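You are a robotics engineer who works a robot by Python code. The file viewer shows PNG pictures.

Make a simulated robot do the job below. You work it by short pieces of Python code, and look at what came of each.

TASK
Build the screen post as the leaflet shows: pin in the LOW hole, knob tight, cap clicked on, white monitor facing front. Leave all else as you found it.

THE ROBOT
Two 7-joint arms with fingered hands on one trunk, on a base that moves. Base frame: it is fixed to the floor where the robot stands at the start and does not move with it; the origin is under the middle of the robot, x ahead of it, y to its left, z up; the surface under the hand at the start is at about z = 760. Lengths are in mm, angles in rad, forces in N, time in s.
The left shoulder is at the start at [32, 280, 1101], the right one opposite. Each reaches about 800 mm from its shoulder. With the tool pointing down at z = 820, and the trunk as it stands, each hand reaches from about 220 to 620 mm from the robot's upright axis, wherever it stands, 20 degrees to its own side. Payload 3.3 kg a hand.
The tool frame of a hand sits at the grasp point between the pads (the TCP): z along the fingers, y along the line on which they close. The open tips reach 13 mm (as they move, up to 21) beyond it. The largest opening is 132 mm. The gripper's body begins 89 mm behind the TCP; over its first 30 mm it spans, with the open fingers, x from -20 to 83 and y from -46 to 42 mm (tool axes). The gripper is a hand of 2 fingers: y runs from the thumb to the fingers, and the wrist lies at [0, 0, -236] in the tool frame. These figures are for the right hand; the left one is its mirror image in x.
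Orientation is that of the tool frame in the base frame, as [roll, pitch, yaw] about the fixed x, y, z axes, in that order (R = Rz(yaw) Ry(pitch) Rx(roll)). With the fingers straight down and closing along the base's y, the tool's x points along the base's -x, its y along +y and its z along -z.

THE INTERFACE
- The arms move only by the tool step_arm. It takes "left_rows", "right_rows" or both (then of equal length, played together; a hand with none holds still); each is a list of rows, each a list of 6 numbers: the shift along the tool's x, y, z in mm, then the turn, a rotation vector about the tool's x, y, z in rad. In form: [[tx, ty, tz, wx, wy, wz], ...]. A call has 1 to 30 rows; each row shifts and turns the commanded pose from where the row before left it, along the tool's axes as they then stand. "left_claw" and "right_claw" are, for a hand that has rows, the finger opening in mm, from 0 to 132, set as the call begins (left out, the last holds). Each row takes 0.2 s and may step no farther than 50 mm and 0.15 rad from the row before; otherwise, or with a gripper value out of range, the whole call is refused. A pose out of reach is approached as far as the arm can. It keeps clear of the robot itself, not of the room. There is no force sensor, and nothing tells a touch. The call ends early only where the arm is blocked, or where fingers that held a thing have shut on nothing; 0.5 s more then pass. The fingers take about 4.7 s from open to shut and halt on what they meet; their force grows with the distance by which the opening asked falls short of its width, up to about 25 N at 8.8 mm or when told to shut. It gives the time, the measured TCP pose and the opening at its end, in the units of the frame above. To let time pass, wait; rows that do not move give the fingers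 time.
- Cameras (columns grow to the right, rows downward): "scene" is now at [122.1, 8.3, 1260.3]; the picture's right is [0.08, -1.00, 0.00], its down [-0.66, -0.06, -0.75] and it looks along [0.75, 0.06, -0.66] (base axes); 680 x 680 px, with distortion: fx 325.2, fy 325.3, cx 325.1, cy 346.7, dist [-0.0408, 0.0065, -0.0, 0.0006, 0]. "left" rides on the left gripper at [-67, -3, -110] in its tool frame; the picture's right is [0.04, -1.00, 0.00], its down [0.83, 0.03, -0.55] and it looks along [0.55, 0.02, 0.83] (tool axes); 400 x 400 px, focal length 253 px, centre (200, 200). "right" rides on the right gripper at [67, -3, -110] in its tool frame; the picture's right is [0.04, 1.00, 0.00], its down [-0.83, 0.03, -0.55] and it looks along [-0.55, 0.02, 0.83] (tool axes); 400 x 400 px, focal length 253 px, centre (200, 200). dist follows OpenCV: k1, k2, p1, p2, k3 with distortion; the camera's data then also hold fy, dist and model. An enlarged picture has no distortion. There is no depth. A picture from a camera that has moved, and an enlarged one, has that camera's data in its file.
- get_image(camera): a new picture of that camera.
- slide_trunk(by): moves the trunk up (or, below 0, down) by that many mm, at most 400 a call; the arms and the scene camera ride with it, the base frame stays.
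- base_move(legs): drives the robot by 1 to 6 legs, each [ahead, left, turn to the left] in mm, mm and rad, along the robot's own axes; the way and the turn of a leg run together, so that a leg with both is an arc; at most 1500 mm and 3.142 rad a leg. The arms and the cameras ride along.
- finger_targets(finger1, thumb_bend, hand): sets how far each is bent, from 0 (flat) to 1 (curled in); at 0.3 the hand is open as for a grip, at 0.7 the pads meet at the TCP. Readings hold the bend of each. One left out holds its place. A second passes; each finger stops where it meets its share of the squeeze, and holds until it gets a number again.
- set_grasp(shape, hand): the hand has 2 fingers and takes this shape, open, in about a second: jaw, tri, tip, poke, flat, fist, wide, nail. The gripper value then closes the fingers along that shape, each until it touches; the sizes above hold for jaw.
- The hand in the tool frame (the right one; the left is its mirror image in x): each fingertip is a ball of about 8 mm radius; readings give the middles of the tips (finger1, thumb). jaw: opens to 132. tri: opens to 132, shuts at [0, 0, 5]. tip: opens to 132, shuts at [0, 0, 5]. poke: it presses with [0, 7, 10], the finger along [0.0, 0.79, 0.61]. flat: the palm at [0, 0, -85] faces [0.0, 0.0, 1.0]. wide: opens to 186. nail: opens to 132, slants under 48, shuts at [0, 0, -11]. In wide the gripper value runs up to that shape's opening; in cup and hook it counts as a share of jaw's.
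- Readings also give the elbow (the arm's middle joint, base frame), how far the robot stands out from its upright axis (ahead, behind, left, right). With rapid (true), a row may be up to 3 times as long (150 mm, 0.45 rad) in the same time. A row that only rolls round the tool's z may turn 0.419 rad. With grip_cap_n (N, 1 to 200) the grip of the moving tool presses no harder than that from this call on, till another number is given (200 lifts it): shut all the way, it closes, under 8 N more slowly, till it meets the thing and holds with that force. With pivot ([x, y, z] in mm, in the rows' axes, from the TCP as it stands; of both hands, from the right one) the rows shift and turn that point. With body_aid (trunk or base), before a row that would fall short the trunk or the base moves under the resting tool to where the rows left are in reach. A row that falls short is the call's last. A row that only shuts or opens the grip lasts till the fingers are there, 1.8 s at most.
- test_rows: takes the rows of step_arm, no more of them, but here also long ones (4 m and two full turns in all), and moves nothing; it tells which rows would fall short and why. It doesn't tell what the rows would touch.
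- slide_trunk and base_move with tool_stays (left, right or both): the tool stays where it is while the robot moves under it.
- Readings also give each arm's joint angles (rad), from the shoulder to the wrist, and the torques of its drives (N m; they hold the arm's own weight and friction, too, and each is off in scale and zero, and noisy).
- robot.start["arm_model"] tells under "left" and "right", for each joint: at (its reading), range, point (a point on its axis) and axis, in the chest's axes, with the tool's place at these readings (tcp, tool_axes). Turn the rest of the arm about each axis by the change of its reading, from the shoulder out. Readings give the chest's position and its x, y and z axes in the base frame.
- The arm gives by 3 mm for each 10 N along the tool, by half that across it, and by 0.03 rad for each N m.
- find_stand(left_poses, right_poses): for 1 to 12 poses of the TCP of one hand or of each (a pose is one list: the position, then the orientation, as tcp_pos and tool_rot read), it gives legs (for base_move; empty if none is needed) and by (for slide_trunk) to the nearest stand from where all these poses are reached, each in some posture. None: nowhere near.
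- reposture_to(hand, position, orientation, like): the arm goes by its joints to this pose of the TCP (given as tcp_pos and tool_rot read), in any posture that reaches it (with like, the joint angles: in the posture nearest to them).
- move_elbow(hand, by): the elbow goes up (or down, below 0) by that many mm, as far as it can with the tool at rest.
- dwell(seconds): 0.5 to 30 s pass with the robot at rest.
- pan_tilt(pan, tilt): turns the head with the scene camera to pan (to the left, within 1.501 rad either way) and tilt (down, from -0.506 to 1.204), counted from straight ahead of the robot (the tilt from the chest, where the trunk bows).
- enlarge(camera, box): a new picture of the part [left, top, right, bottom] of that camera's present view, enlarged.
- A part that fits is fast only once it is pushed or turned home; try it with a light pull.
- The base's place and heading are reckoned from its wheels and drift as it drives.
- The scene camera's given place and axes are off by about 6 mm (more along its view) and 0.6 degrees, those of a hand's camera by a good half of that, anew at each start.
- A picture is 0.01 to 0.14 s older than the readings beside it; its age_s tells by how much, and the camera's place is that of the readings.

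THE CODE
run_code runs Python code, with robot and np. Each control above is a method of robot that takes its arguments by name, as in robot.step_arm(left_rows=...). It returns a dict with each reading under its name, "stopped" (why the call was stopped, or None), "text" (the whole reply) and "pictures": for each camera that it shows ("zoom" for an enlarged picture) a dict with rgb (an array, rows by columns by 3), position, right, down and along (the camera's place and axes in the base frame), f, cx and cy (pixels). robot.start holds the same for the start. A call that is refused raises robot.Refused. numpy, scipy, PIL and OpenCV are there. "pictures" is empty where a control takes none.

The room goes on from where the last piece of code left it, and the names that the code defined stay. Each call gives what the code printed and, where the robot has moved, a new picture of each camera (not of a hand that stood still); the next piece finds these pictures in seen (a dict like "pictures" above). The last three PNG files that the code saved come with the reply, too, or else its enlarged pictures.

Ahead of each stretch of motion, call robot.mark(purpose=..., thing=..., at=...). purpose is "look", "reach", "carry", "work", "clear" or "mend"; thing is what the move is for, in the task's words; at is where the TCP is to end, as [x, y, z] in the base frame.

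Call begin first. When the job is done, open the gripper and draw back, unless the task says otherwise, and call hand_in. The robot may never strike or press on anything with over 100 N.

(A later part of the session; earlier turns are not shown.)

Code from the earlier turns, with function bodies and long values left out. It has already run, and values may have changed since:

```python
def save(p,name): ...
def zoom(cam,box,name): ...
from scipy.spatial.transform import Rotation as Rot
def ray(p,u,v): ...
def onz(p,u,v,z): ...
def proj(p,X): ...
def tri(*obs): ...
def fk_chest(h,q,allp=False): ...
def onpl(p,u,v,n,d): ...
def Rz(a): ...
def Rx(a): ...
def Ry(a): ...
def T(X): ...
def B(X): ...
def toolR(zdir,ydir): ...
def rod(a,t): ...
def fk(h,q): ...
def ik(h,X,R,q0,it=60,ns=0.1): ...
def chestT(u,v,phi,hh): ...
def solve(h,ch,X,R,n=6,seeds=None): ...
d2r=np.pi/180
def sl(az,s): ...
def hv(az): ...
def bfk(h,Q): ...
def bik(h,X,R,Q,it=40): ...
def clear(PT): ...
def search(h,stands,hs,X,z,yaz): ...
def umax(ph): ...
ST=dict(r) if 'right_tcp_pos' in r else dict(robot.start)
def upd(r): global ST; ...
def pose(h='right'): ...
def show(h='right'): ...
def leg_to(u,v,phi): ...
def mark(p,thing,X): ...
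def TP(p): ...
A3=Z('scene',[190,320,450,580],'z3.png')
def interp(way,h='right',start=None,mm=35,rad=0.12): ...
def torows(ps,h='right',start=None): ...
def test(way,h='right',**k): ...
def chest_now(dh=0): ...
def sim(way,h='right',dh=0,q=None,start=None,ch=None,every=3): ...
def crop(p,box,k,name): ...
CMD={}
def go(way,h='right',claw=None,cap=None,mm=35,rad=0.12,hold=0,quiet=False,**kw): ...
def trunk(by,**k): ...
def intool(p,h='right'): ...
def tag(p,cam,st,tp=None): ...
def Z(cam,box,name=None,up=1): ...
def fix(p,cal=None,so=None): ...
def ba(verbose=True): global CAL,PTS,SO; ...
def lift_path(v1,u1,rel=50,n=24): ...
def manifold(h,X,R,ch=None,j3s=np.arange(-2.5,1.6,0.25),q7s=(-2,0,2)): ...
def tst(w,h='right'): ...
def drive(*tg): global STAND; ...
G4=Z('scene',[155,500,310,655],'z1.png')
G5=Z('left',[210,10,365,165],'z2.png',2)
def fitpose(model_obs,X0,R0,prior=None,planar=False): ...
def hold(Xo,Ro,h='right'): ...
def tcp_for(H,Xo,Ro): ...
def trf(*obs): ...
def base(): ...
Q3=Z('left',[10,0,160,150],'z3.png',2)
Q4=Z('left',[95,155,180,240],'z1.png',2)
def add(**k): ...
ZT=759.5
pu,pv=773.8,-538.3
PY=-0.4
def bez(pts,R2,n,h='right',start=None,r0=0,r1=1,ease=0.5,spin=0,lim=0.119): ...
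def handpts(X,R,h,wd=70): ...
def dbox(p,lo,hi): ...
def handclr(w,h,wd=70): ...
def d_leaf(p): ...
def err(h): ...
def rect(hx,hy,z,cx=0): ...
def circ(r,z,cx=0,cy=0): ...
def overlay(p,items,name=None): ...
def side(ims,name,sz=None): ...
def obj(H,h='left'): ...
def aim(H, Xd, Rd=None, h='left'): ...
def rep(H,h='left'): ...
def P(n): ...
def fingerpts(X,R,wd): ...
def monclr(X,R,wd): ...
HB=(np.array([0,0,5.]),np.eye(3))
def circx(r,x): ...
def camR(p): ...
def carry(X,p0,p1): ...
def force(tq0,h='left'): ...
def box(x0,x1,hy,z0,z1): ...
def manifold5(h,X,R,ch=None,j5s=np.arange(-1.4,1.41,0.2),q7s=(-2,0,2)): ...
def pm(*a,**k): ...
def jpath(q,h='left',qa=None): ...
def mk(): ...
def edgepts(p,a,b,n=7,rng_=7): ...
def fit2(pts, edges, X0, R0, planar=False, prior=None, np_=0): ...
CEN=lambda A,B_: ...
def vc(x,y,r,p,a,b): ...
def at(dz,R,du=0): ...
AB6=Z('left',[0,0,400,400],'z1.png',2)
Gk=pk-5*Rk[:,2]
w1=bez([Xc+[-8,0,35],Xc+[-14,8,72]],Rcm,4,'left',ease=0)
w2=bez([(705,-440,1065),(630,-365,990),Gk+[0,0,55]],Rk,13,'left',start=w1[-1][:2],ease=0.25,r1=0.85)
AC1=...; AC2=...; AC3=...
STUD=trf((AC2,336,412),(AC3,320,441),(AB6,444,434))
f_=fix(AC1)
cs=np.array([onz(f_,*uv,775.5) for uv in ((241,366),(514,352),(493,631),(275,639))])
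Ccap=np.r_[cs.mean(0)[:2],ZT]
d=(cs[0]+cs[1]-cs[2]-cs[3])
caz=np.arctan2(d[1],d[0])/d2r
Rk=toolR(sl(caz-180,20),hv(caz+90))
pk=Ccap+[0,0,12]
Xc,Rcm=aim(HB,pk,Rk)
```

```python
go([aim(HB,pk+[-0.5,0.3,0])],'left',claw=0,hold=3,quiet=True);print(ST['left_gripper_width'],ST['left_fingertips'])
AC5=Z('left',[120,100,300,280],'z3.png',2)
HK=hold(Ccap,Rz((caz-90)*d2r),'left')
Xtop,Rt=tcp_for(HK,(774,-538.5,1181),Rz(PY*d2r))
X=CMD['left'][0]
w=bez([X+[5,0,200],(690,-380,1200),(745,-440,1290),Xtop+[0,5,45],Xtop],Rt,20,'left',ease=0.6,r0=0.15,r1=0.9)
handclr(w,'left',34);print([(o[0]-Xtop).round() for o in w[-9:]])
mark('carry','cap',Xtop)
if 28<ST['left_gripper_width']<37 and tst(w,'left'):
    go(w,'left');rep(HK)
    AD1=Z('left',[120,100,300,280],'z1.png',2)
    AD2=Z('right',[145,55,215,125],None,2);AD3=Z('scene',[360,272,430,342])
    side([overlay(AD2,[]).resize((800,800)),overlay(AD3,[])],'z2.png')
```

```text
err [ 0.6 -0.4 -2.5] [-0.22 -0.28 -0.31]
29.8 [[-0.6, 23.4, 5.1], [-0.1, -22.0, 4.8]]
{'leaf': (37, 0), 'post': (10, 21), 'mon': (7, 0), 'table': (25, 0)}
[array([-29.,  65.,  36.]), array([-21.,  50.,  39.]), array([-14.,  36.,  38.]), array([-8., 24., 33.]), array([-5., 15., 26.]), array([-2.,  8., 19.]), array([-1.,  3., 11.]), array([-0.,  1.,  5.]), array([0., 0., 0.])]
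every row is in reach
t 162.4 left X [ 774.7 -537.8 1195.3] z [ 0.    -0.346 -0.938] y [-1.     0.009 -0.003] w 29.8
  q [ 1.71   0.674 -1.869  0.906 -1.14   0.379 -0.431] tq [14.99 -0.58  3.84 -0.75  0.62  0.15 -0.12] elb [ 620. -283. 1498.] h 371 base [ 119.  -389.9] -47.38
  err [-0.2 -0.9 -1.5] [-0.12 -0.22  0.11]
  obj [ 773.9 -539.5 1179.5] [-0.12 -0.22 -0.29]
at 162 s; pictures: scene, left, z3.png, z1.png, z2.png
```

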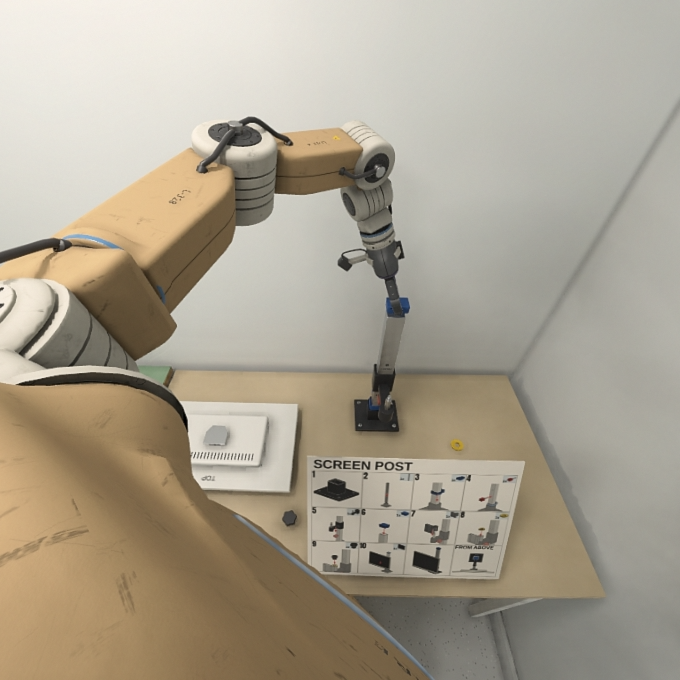

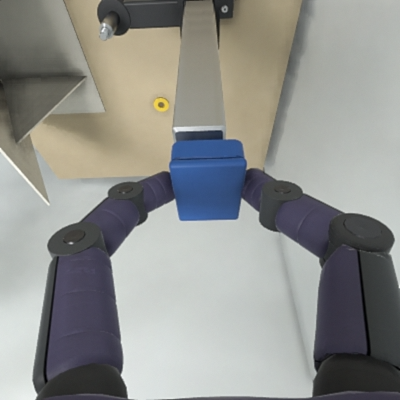

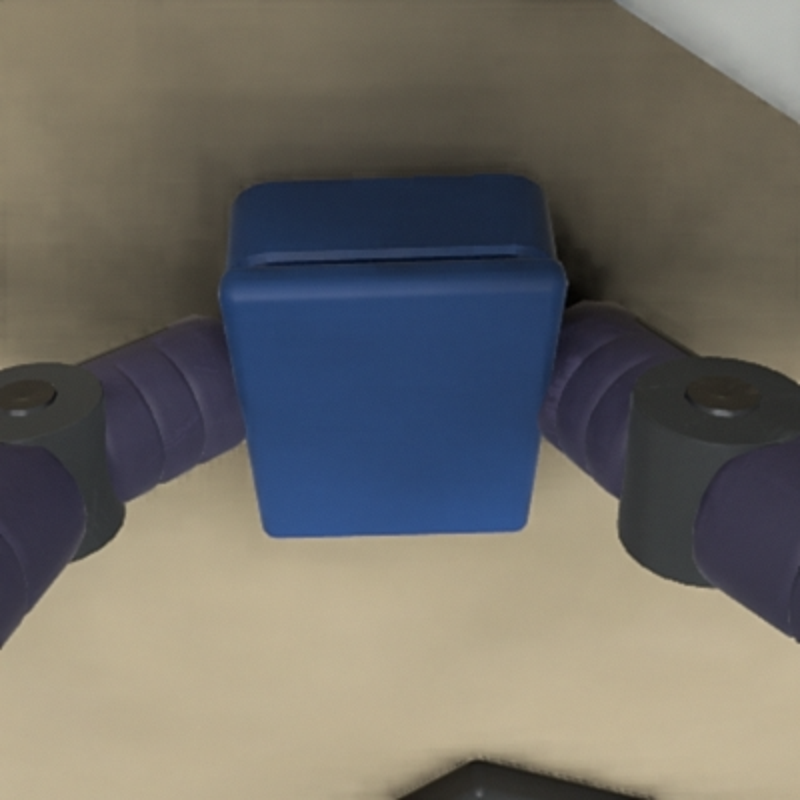

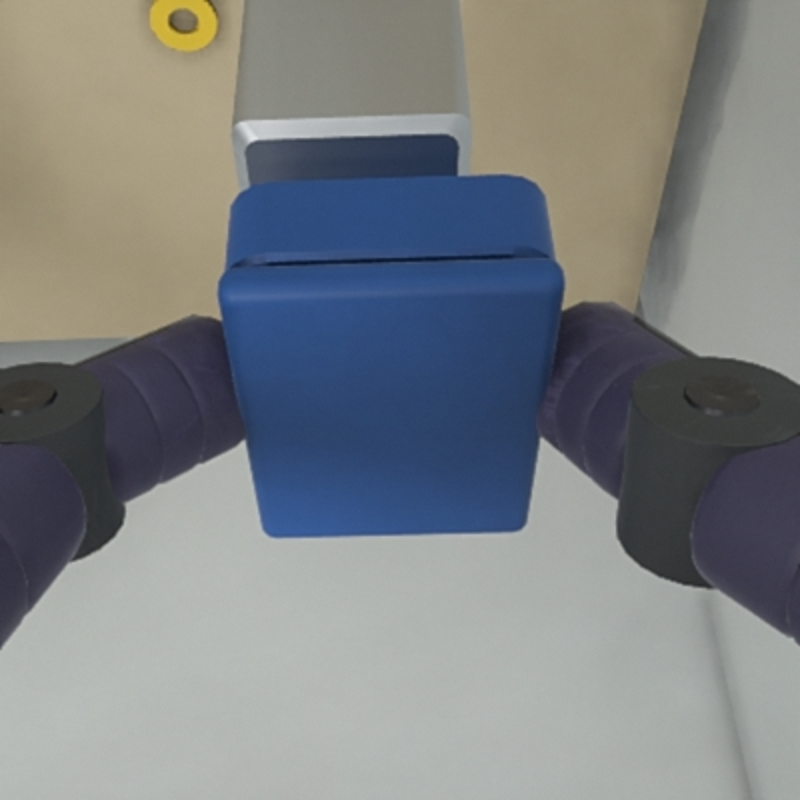

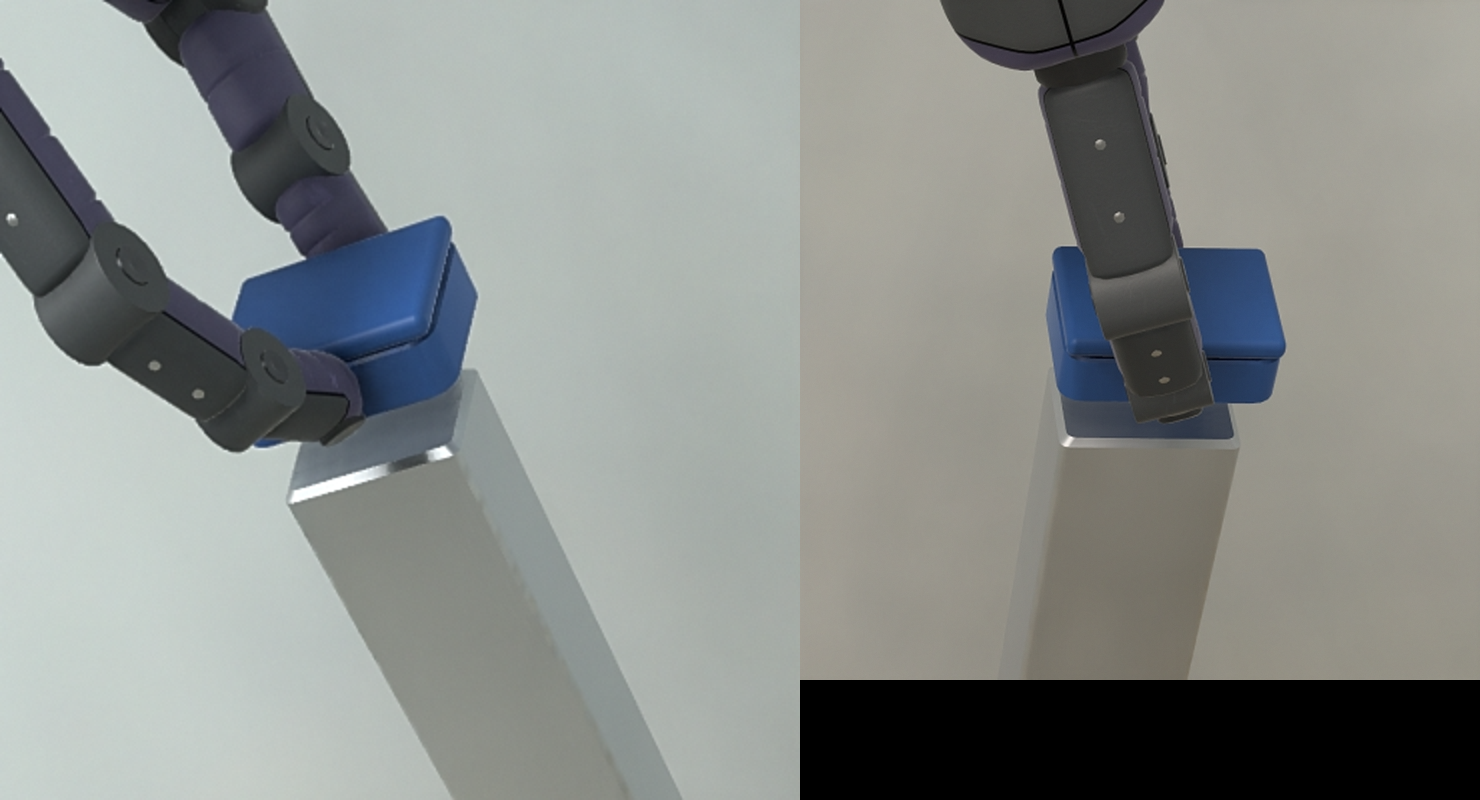

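```python
def ex(y,z,r,p,a,b): return ((-10,y,z),(10,y,z),r,p,a,b)
def ey(x,z,r,p,a,b): return ((x,-10,z),(x,10,z),r,p,a,b)
ce=[ey(-16,15.3,1.2,AD1,(233,385),(261,520)),ey(16,15.3,1.2,AD1,(541,440),(529,515)),ex(-22,15.3,1.2,AD1,(280,537),(515,531)),ex(23.2,0,0,AD1,(265,182),(505,175)),
 ey(16,15.3,1.2,AD2,(255,277),(435,218)),ey(-17.2,0,0,AD2,(370,413),(440,393)),ex(-23.2,0,0,AD2,(476,303),(464,360)),ex(22,15.3,1.2,AD2,(242,285),(234,315)),
 ey(16,15.3,1.2,AD3,(390,249),(455,250)),ex(-22,15.3,1.2,AD3,(468,262),(484,335)),ey(-17.2,0,0,AD3,(418,402),(458,403)),ey(-17.2,0,0,AD3,(272,401),(322,402)),ex(23.2,0,0,AD3,(247,320),(256,385))]
Xo,Ro=fit2([],ce,obj(HK)[0],Rz(PY*d2r),prior=lambda X,R:0.5*Rot.from_matrix(R@Rz(-PY*d2r)).as_rotvec()/d2r)
pe=[ex(20,-2,0,AD1,(245,121),(455,114)),vc(-12,18,2,AD1,(233,115),(243,10)),vc(12,18,2,AD1,(470,110),(462,10)),
 ey(-14,-2,0,AD2,(298,502),(445,461)),vc(-12,18,2,AD2,(293,512),(445,785)),vc(12,-18,2,AD2,(484,382),(675,785)),
 ey(-14,-2,0,AD3,(272,447),(430,450)),vc(12,18,2,AD3,(248,378),(200,665)),vc(-12,-18,2,AD3,(437,458),(392,665))]
Xq,Rq=fit2([],pe,np.array([pu,pv,1170]),Rz(PY*d2r),planar=True)
print(Xq-Xo)
```

```text
fit [ 769.1 -526.8 1184.5] tilt [30.15 31.69 16.98] yaw 25.93 
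 pts [] 
 edges [-1.0, 0.4, -8.8, -0.6, 20.4, 59.6, -0.2, 0.0, -17.9, -8.7, -2.1, 10.4, 5.4]
fit [ 761.  -544.5 1172.1] tilt [ -0.01  -0.02 -53.05] yaw -53.45 
 pts [] 
 edges [3.1, -11.8, 1.7, 13.3, 0.3, -79.4, -3.5, 21.9, -5.2]
[ -8.134 -17.732 -12.342]
at 162 s; pictures: none, as the robot has not moved
```

```python
AD2=crop(AD2,(0,0,400,400),2,'/tmp/t.png')
ce=[e[:3]+((AD2,) if e[3]['cam']=='right' else (e[3],))+e[4:] for e in ce];pe=[e[:3]+((AD2,) if e[3]['cam']=='right' else (e[3],))+e[4:] for e in pe]
Xo,Ro=fit2([],ce,obj(HK)[0],Rz(PY*d2r),prior=lambda X,R:0.5*Rot.from_matrix(R@Rz(-PY*d2r)).as_rotvec()/d2r)
Xq,Rq=fit2([],pe,np.array([pu,pv,1170]),Rz(PY*d2r),planar=True)
print(Xq-Xo)
```

```text
fit [ 772.9 -540.  1182. ] tilt [-0.31 -0.03 -0.37] yaw -0.77 
 pts [] 
 edges [0.3, 0.4, 1.1, 1.0, -1.4, -1.3, -0.4, -0.2, 0.1, -0.4, 0.1, -0.0, -0.2]
fit [ 770.3 -538.9 1170.7] tilt [-0.   -0.    3.29] yaw 2.89 
 pts [] 
 edges [1.2, -0.6, -0.1, -1.3, -0.5, -0.8, 0.4, -0.4, 0.6]
[ -2.628   1.021 -11.285]
at 162 s; pictures: t.png
```

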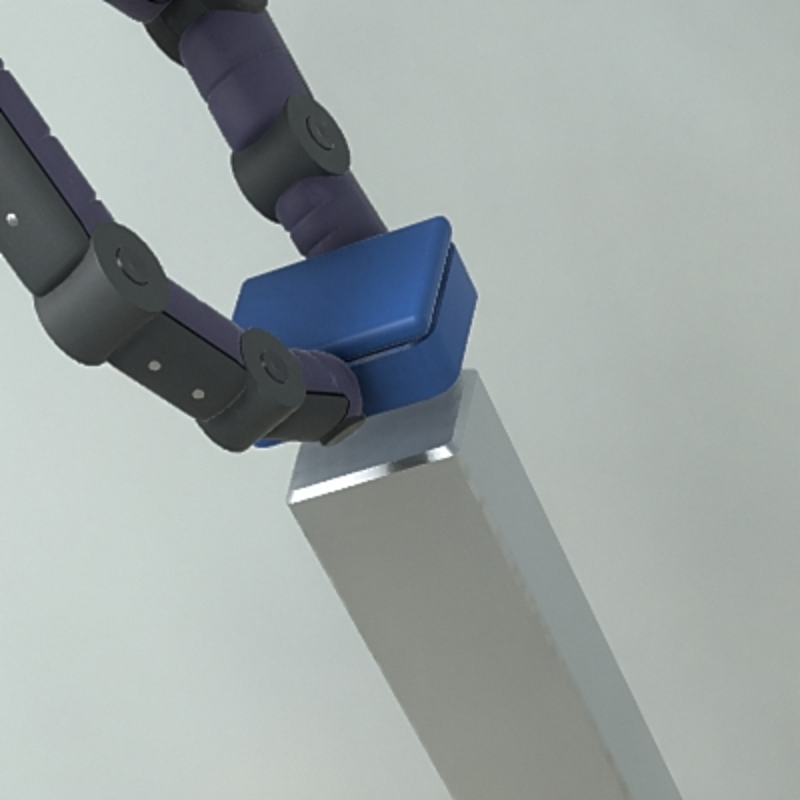

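```python
Xq,Rq=fit2([],pe,np.array([pu,pv,1170]),Rz(PY*d2r),planar=True,prior=lambda X,R:[5*(Rot.from_matrix(R).as_euler('xyz',degrees=True)[2]+0.6)])
HK=hold(Xo,Ro,'left');PT_=Xq.copy()
mark('carry','cap',Xtop+[-3,1,-20])
go([(*aim(HK,PT_+[0,0,3]),4)],'left',quiet=True);rep(HK)
tq0=np.array(ST['left_joint torques'])
AD4=Z('left',[120,100,300,280])
mark('work','cap',Xtop+[-3,1,-25])
go([(*aim(HK,PT_+[0,0,1]),3),(*aim(HK,PT_+[0,0,-13]),3)],'left');rep(HK);print(force(tq0),ST['left_fingertips'])
AD5=Z('left',[120,100,300,280]);AD6=Z('right',[145,55,215,125]);AD7=Z('scene',[360,272,430,342])
side([overlay(p,[]) for p in (AD4,AD5,AD6,AD7)],'z2.png',450)
```

```text
fit [ 769.5 -538.9 1171.2] tilt [-0.   -0.   -0.18] yaw -0.58 
 pts [] 
 edges [1.4, -0.8, -0.4, -1.3, -1.1, -0.9, 0.2, 0.1, 0.4]
  err [ 0.4  0.9 -2.2] [-0.12 -0.12  0.07]
  obj [ 770.1 -537.  1173.5] [-0.31  0.07 -0.81]
t 164.9 left X [ 770.6 -537.3 1174.3] z [ 0.    -0.346 -0.938] y [-1.     0.009 -0.003] w 29.8
  q [ 1.656  0.681 -1.854  0.922 -1.094  0.349 -0.421] tq [13.61 -1.5   2.97 -0.32  0.45  0.07 -0.12] elb [ 623. -283. 1486.] h 370 base [ 119.  -389.9] -47.38
  err [-0.3  0.2  0.7] [-0.12 -0.22  0.11]
  obj [ 768.8 -539.5 1161. ] [-0.31 -0.03 -0.77]
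[-0.1 -0.8 -3.6] [[-0.6, 23.4, 5.1], [-0.1, -22.0, 4.8]]
at 165 s; pictures: scene, left, z2.png
```

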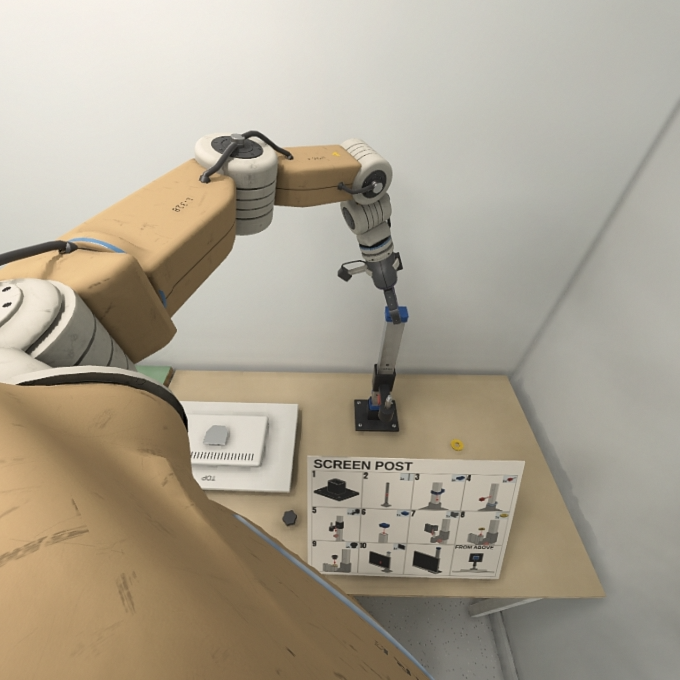

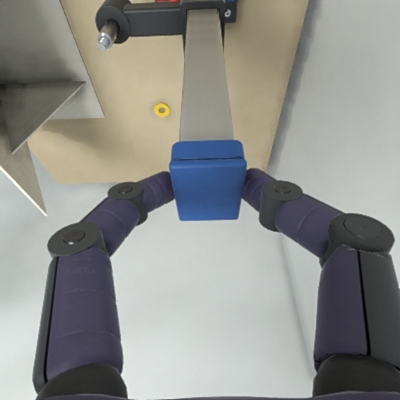

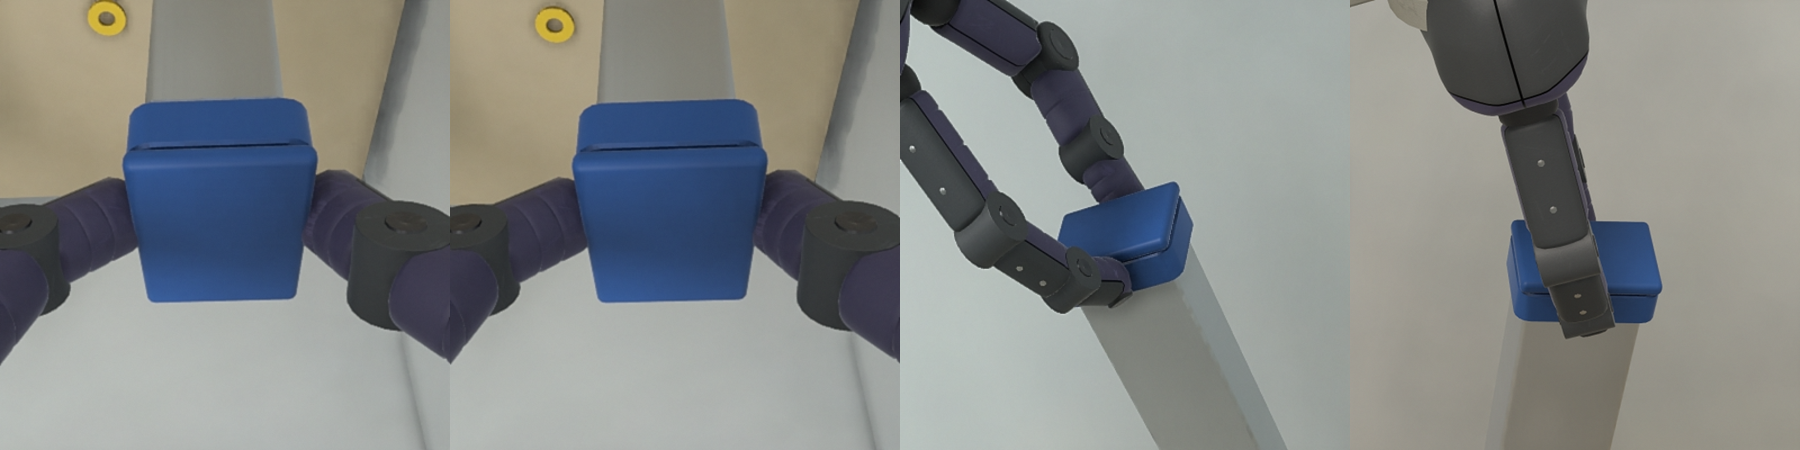

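```python
Xc,Rcm=CMD['left']
def capz(p):
    q=fix(p);im=np.asarray(p['rgb']).astype(int);m=(im[...,2]-im[...,0]>45)&(im[...,1]-im[...,0]>15);ys,xs=np.nonzero(m[:,420:440]);return ys.min(),ys.max()
def capgap():
    p=Z('scene',[350,290,440,380]);im=np.asarray(p['rgb']).astype(int);m=(im[...,2]-im[...,0]>45)&(im[...,1]-im[...,0]>15);m[400:]=0
    ys,xs=np.nonzero(m);x1=xs.max();yb=np.mean([np.nonzero(m[:,x])[0].max() for x in range(x1-32,x1-20)])
    c=proj(fix(p),PTS['hH']).astype(int);g=im[c[1]-20:c[1]+17,c[0]-22:c[0]+22].sum(2);k=g<np.median(g)*0.8;yy,xx=np.nonzero(k)
    hz=onpl(fix(p),xx.mean()+c[0]-22,yy.mean()+c[1]-20,[1,0,0],758)[2];cz=onpl(fix(p),x1-26,yb,[1,0,0],753)[2];return round(cz-hz,1)
print('cap bottom over HIGH',capgap())
go([(Xc+[0.3,0.3,-8],Rcm,2)],'left');rep(HK);print(force(tq0),ST['left_fingertips'],capgap())
AD8=Z('left',[120,100,300,280],'z1.png')
```

```text
cap bottom over HIGH 145.5
t 166.2 left X [ 771.4 -537.6 1171. ] z [ 0.001 -0.353 -0.936] y [-1.     0.008 -0.004] w 30.3
  q [ 1.648  0.682 -1.852  0.918 -1.084  0.349 -0.424] tq [ 7.42 -0.98  1.06  0.78 -0.43 -0.26 -0.06] elb [ 620. -282. 1484.] h 372 base [ 119.  -389.9] -47.38
  err [ 0.2 -0.4  5.4] [-0.58 -0.27  0.19]
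  obj [ 769.7 -539.9 1157.7] [-0.77 -0.09 -0.69]
[ -0.4  -1.6 -14.3] [[-0.6, 23.4, 5.1], [-0.1, -22.0, 4.8]] 144.3
at 166 s; pictures: scene, z1.png
```

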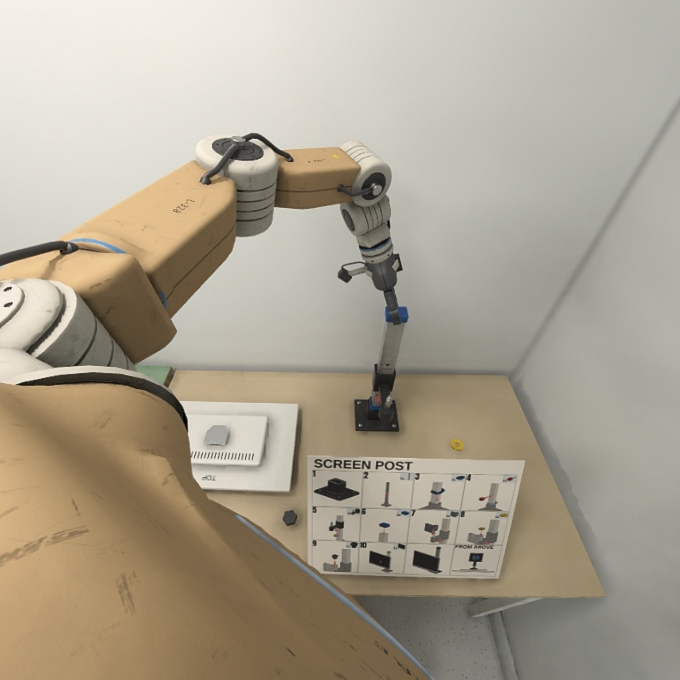

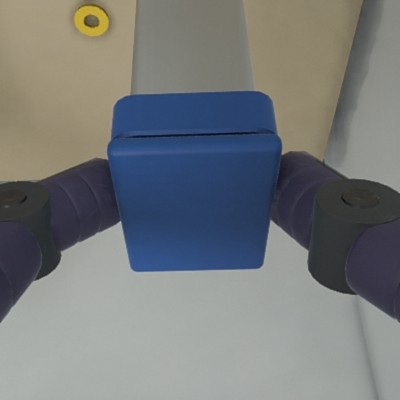

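```python
go([(Xc+[0.3,0.8,-17],Rcm,3)],'left');rep(HK);print(force(tq0),ST['left_fingertips'],capgap())
AD8=Z('left',[120,100,300,280]);AD7=Z('scene',[360,272,430,342]);side([overlay(p,[]) for p in (AD8,AD7)],'z2.png',450)
```

```text
t 167.2 left X [ 770.6 -539.3 1170.5] z [ 0.005 -0.361 -0.933] y [-1.     0.008 -0.008] w 31.6
  q [ 1.639  0.677 -1.852  0.904 -1.07   0.353 -0.428] tq [-0.69 -2.08 -3.07  1.24 -1.89 -0.41 -0.12] elb [ 621. -282. 1484.] h 372 base [ 119.  -389.9] -47.38
  err [-0.6 -2.6 13.9] [-1.04 -0.48  0.16]
  obj [ 768.9 -541.7 1157.3] [-1.22 -0.3  -0.72]
[ -1.1  -2.1 -29.6] [[0.0, 22.9, 3.8], [-0.1, -22.0, 4.8]] 144.2
at 167 s; pictures: scene, z2.png
```

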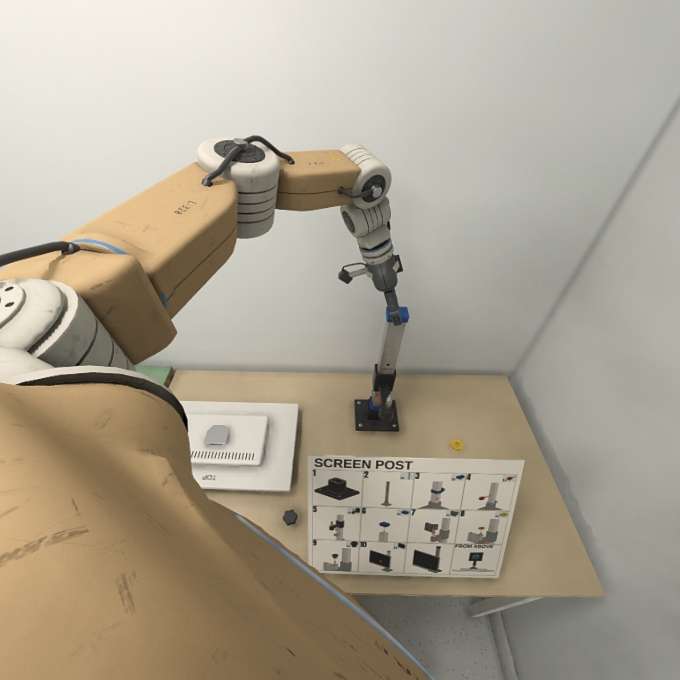

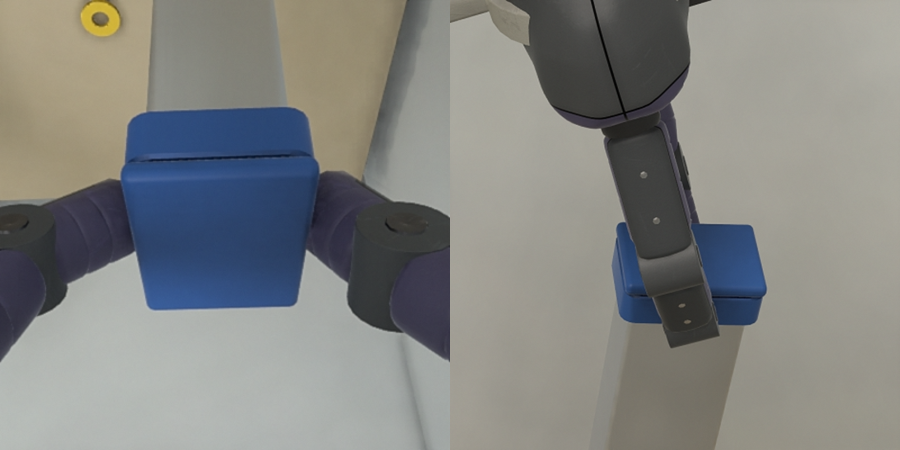

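```python
mark('work','cap',Xc+[0,0,2])
go([(Xc+[0,0.3,4],Rcm,6)],'left');rep(HK);print(force(tq0),ST['left_fingertips'],capgap())
AD7=Z('scene',[330,290,470,430],'z2.png')
```

```text
t 168.4 left X [ 769.8 -538.  1172.7] z [-0.005 -0.345 -0.939] y [-1.     0.011  0.001] w 30.5
  q [ 1.656  0.688 -1.847  0.934 -1.101  0.34  -0.419] tq [18.97 -0.3   5.61 -0.51  0.99  0.1  -0.04] elb [ 624. -280. 1484.] h 371 base [ 119.1 -389.9] -47.38
  err [-1.1 -0.8 -4.9] [-0.06  0.05  0.01]
  obj [ 768.  -540.1 1159.4] [-0.25  0.24 -0.87]
[-0.1  1.1  7.5] [[-0.3, 23.8, 5.3], [-0.1, -22.0, 4.8]] 144.4
at 168 s; pictures: scene, right, z2.png
```

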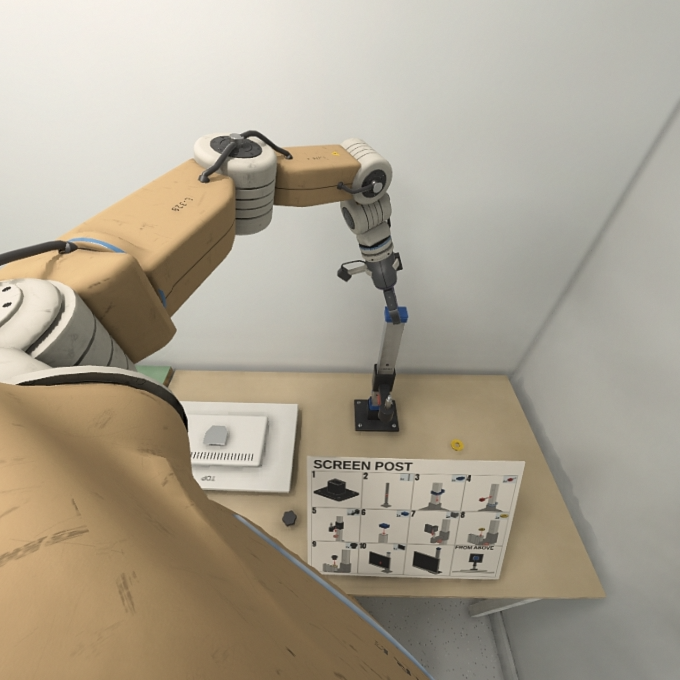

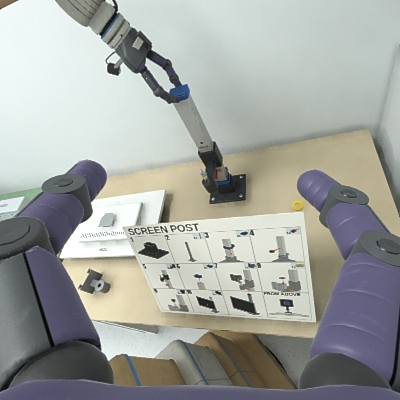

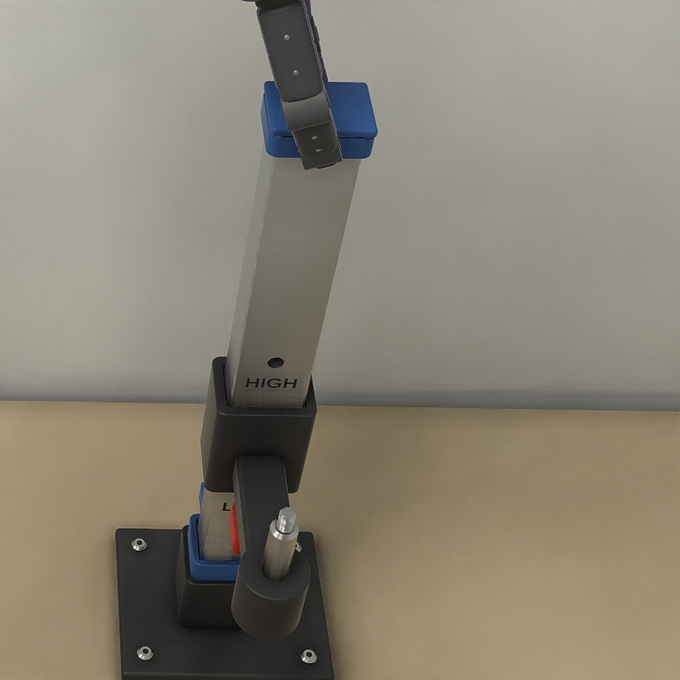

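```python
mark('clear','cap',Xc+[0,15,45])
go([(Xc+[0,0.3,-3],Rcm,8)],'left',claw=50,quiet=True);print(capgap())
hub=PTS['headhole'].copy();print(hub)
c1=trf((Q4,147,553),(G4,131,262),(G5,189,210),(A3,344,445));c2=trf((Q4,311,712),(G4,75,457),(G5,91,394),(A3,298,576));c3=trf((Q4,203,443),(G4,169,292));c4=trf((Q4,353,595),(G4,118,476),(A3,302,623));print(c1,c2,c3,c4)
d=c1[0]-c2[0];haz=np.arctan2(d[1],d[0])/d2r+90;print(haz,((c1[0]+c2[0])/2-hub)@hv(haz),((c1[0]+c2[0])/2-hub)@hv(haz+90),np.linalg.norm(d))
Xhd=np.r_[hub[:2],ZT];Rhd=Rz(haz*d2r)
headL=[circ(18,0),circ(18,36),circ(6.5,36)]+box(14,44,12,6,30)+box(44,48,36,0,56)+box(54,57,36,0,56)
it=[(Xhd,Rhd,headL,'yellow')]
side([overlay(crop(p,b,2,'/tmp/t.jpg'),it) for p,b in ((Q4,(100,400,460,740)),(A3,(260,420,450,640)),(G4,(30,250,290,490)))],'z1.png')
```

```text
err [-0.5 -0.9 -1.6] [-0.17 -0.12  0.19]
144.6
[ 426.359 -116.21   795.557]
(array([473.688, -82.702, 818.172]), [0.3, 0.2, 0.7, 0.9]) (array([405.115, -62.956, 818.889]), [0.8, 1.3, 1.1, 0.8]) (array([473.441, -84.141, 762.334]), [0.0, 0.0]) (array([405.133, -63.296, 761.517]), [0.5, 0.4, 0.2])
73.93577495734306 45.29585059130317 -0.528757146093478 71.3626933745181
at 169 s; pictures: scene, left, z1.png
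```

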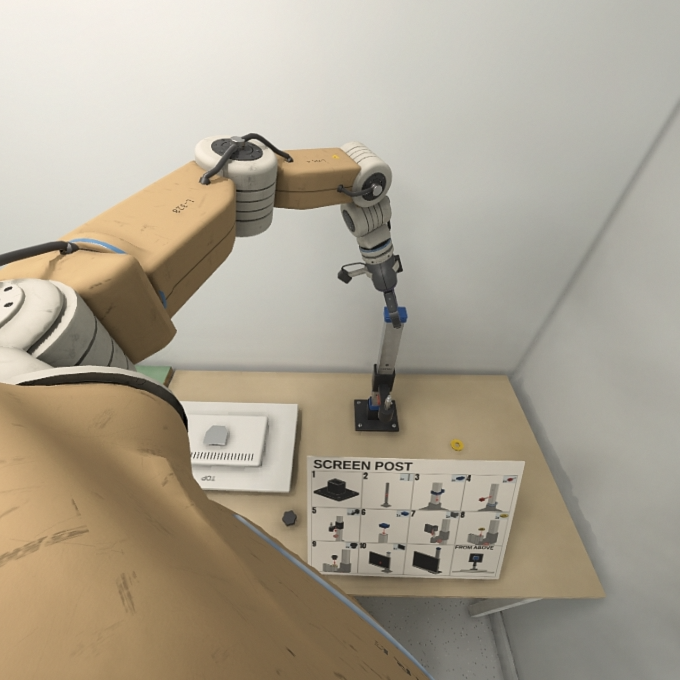

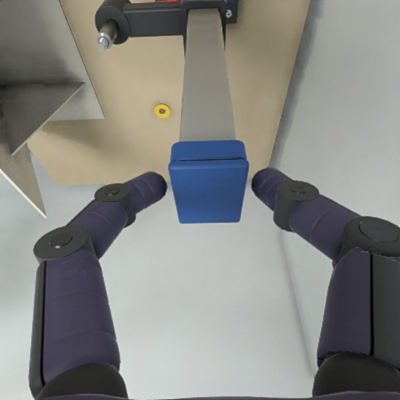

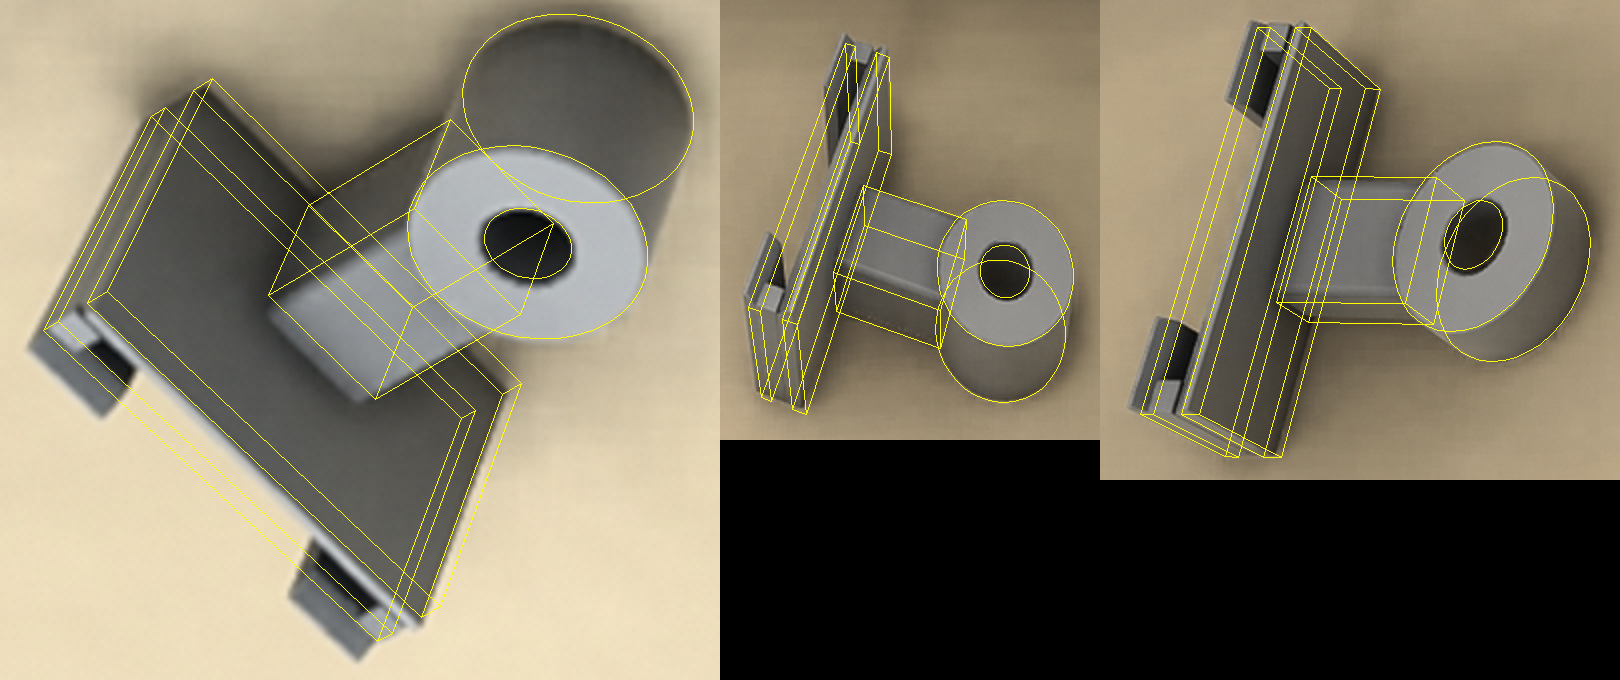

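```python
Rn_=toolR(sl(0,0),hv(haz+90));pn=Xhd+Rhd@[24.5,0,21];Gn=pn-5*Rn_[:,2]
pm('left',Gn,Rn_,j5s=np.arange(-1.2,1.3,0.3));print()
pm('left',(653,-538,1035),toolR(sl(0,0),hv(-90)),j5s=np.arange(-1.4,0,0.2))
Xc,Rcm=CMD['left']
w1=bez([Xc+[0,8,25],Xc+[-3,45,40],Xc+[-10,95,20]],Rcm,4,'left',ease=0)
print([(o[0]-Xc).round() for o in w1])
for via in ([(730,-330,1100),(600,-130,900)],[(740,-330,1020),(580,-150,880)],[(720,-380,960),(560,-200,870)]):
    w2=bez(via+[Gn+[0,0,80]],Rn_,18,'left',start=w1[-1][:2],ease=0.2,r1=0.8)
    w=w1+w2;handclr(w,'left',50);sim(w,'left',every=5)
    if tst(w+[(Gn,Rn_)],'left'):break
```

```text
[ 0.41  0.81 -2.46  1.31  0.3  -0.44 -0.57] [ 531. -125. 1269.] [ 462.  -84. 1086.] 99
    [-0.23  0.94 -1.28  1.33  0.   -0.37 -1.19] [ 476.  -37. 1283.] [ 449.  -73. 1088.] 99
    [-0.67  0.64 -0.3   1.31 -0.3  -0.44 -1.81] [ 378.   -6. 1269.] [ 434.  -63. 1086.] 99
    [-0.23 -0.28  1.36  1.31 -0.3  -0.97  2.57] [ 260. -206. 1192.] [ 377. -109. 1062.] 99
    [ 0.05 -0.31  1.75  1.33  0.   -1.02  1.95] [ 303. -262. 1187.] [ 396. -140. 1059.] 99
    [ 0.31 -0.19  2.11  1.31  0.3  -0.97  1.32] [ 368. -289. 1192.] [ 431. -151. 1062.] 99

    [ 1.58  0.28 -2.41  1.08 -0.8   0.37  1.77] [ 580. -379. 1456.] [ 628. -533. 1337.] 187
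    [ 1.5   0.33 -2.16  1.   -1.    0.25  1.59] [ 584. -370. 1436.] [ 635. -538. 1340.] 187
    [ 1.38  0.36 -1.83  0.89 -1.2   0.06  1.39] [ 584. -363. 1412.] [ 649. -539. 1342.] 187
    [ 1.21  0.35 -1.3   0.73 -1.4  -0.33  1.13] [ 576. -359. 1379.] [ 674. -528. 1338.] 187
    [ 0.58  0.    0.08  1.19 -0.2  -1.78 -0.62] [ 467. -345. 1245.] [ 613. -482. 1257.] 157
    [ 0.83  0.13  0.11  0.73 -1.4  -1.57  0.48] [ 528. -355. 1300.] [ 686. -475. 1272.] 187
    [ 0.59 -0.    0.14  1.17 -0.4  -1.78 -0.47] [ 469. -347. 1247.] [ 622. -476. 1257.] 159
    [ 0.62 -0.    0.2   1.13 -0.6  -1.78 -0.32] [ 474. -350. 1252.] [ 631. -472. 1257.] 162
    [ 0.65  0.    0.25  1.08 -0.8  -1.77 -0.16] [ 480. -352. 1257.] [ 642. -470. 1257.] 167
    [ 0.74  0.05  0.27  0.89 -1.2  -1.72  0.22] [ 504. -356. 1278.] [ 668. -470. 1261.] 185
    [ 0.69  0.02  0.28  1.   -1.   -1.76  0.02] [ 490. -355. 1266.] [ 654. -469. 1258.] 174
[array([-1., 11., 16.]), array([-2., 32., 27.]), array([-5., 60., 29.]), array([-10.,  95.,  20.])]
{'leaf': (143, 11), 'post': (7, 0), 'mon': (32, 19), 'table': (91, 21)}
0 [ 770. -526. 1187.] [ 1.68  0.7  -1.83  0.93 -1.14  0.34 -0.44] e0.0 elb [ 625. -275. 1491.] clr 371
5 [ 749. -408. 1162.] [ 1.64  1.12 -1.77  1.41 -1.17  0.19 -0.46] e0.0 elb [ 627. -156. 1478.] clr 340
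10 [ 687. -291. 1056.] [ 1.17  1.38 -1.6   1.7  -1.   -0.03 -0.6 ] e0.0 elb [ 598.  -78. 1440.] clr 240
15 [ 579. -170.  940.] [ 0.43  1.44 -1.49  1.82 -0.49 -0.3  -0.82] e0.0 elb [ 570.  -42. 1413.] clr 177
20 [456. -99. 871.] [-0.12  1.25 -1.44  1.76 -0.01 -0.51 -1.06] e0.0 elb [ 530.  -23. 1356.] clr 184
21 [433. -93. 866.] [-0.19  1.21 -1.44  1.76  0.07 -0.54 -1.11] e0.0 elb [ 520.  -19. 1347.] clr 178
every row is in reach
at 169 s; pictures: scene
```

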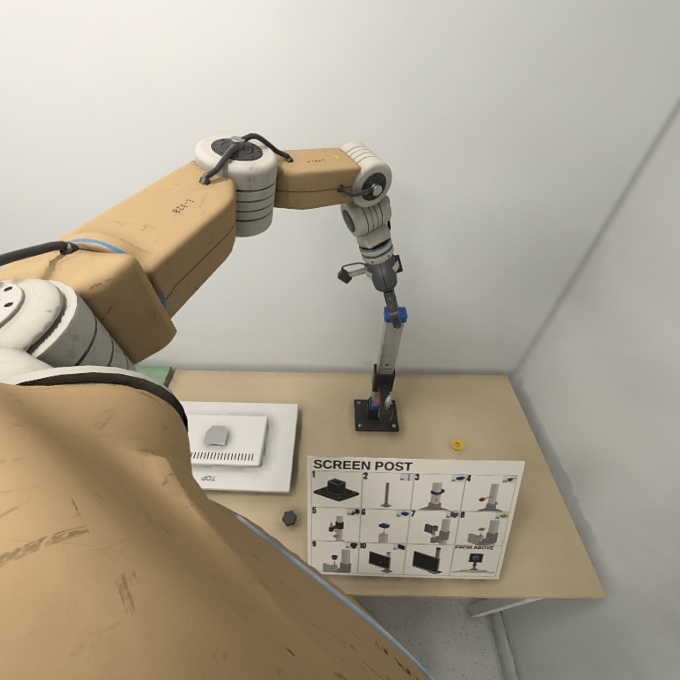

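```python
mark('reach','grey head',Gn)
go(w,'left',claw=44)
AE1=Z('left',[110,10,310,210],'z1.png',3)
AE2=Z('scene',[340,335,440,435],'z2.png');AE3=Z('right',[165,120,255,210],'z3.png',2);print(capgap())
```

```text
t 174.8 left X [434.4 -91.1 863.6] z [ 0.004 -0.001 -1.   ] y [-0.96   0.279 -0.005] w 43.2
  q [ 0.344  1.171 -2.168  1.744  0.25  -0.545 -0.935] tq [ 0.36  8.95 -1.23  2.47 -0.06 -0.06 -0.05] elb [ 550.  -60. 1339.] h 370 base [ 119.  -389.9] -47.38
  err [ 1.3  1.6 -1.9] [-0.07 -0.25 -0.16]
144.0
at 175 s; pictures: scene, left, z1.png, z2.png, z3.png
```

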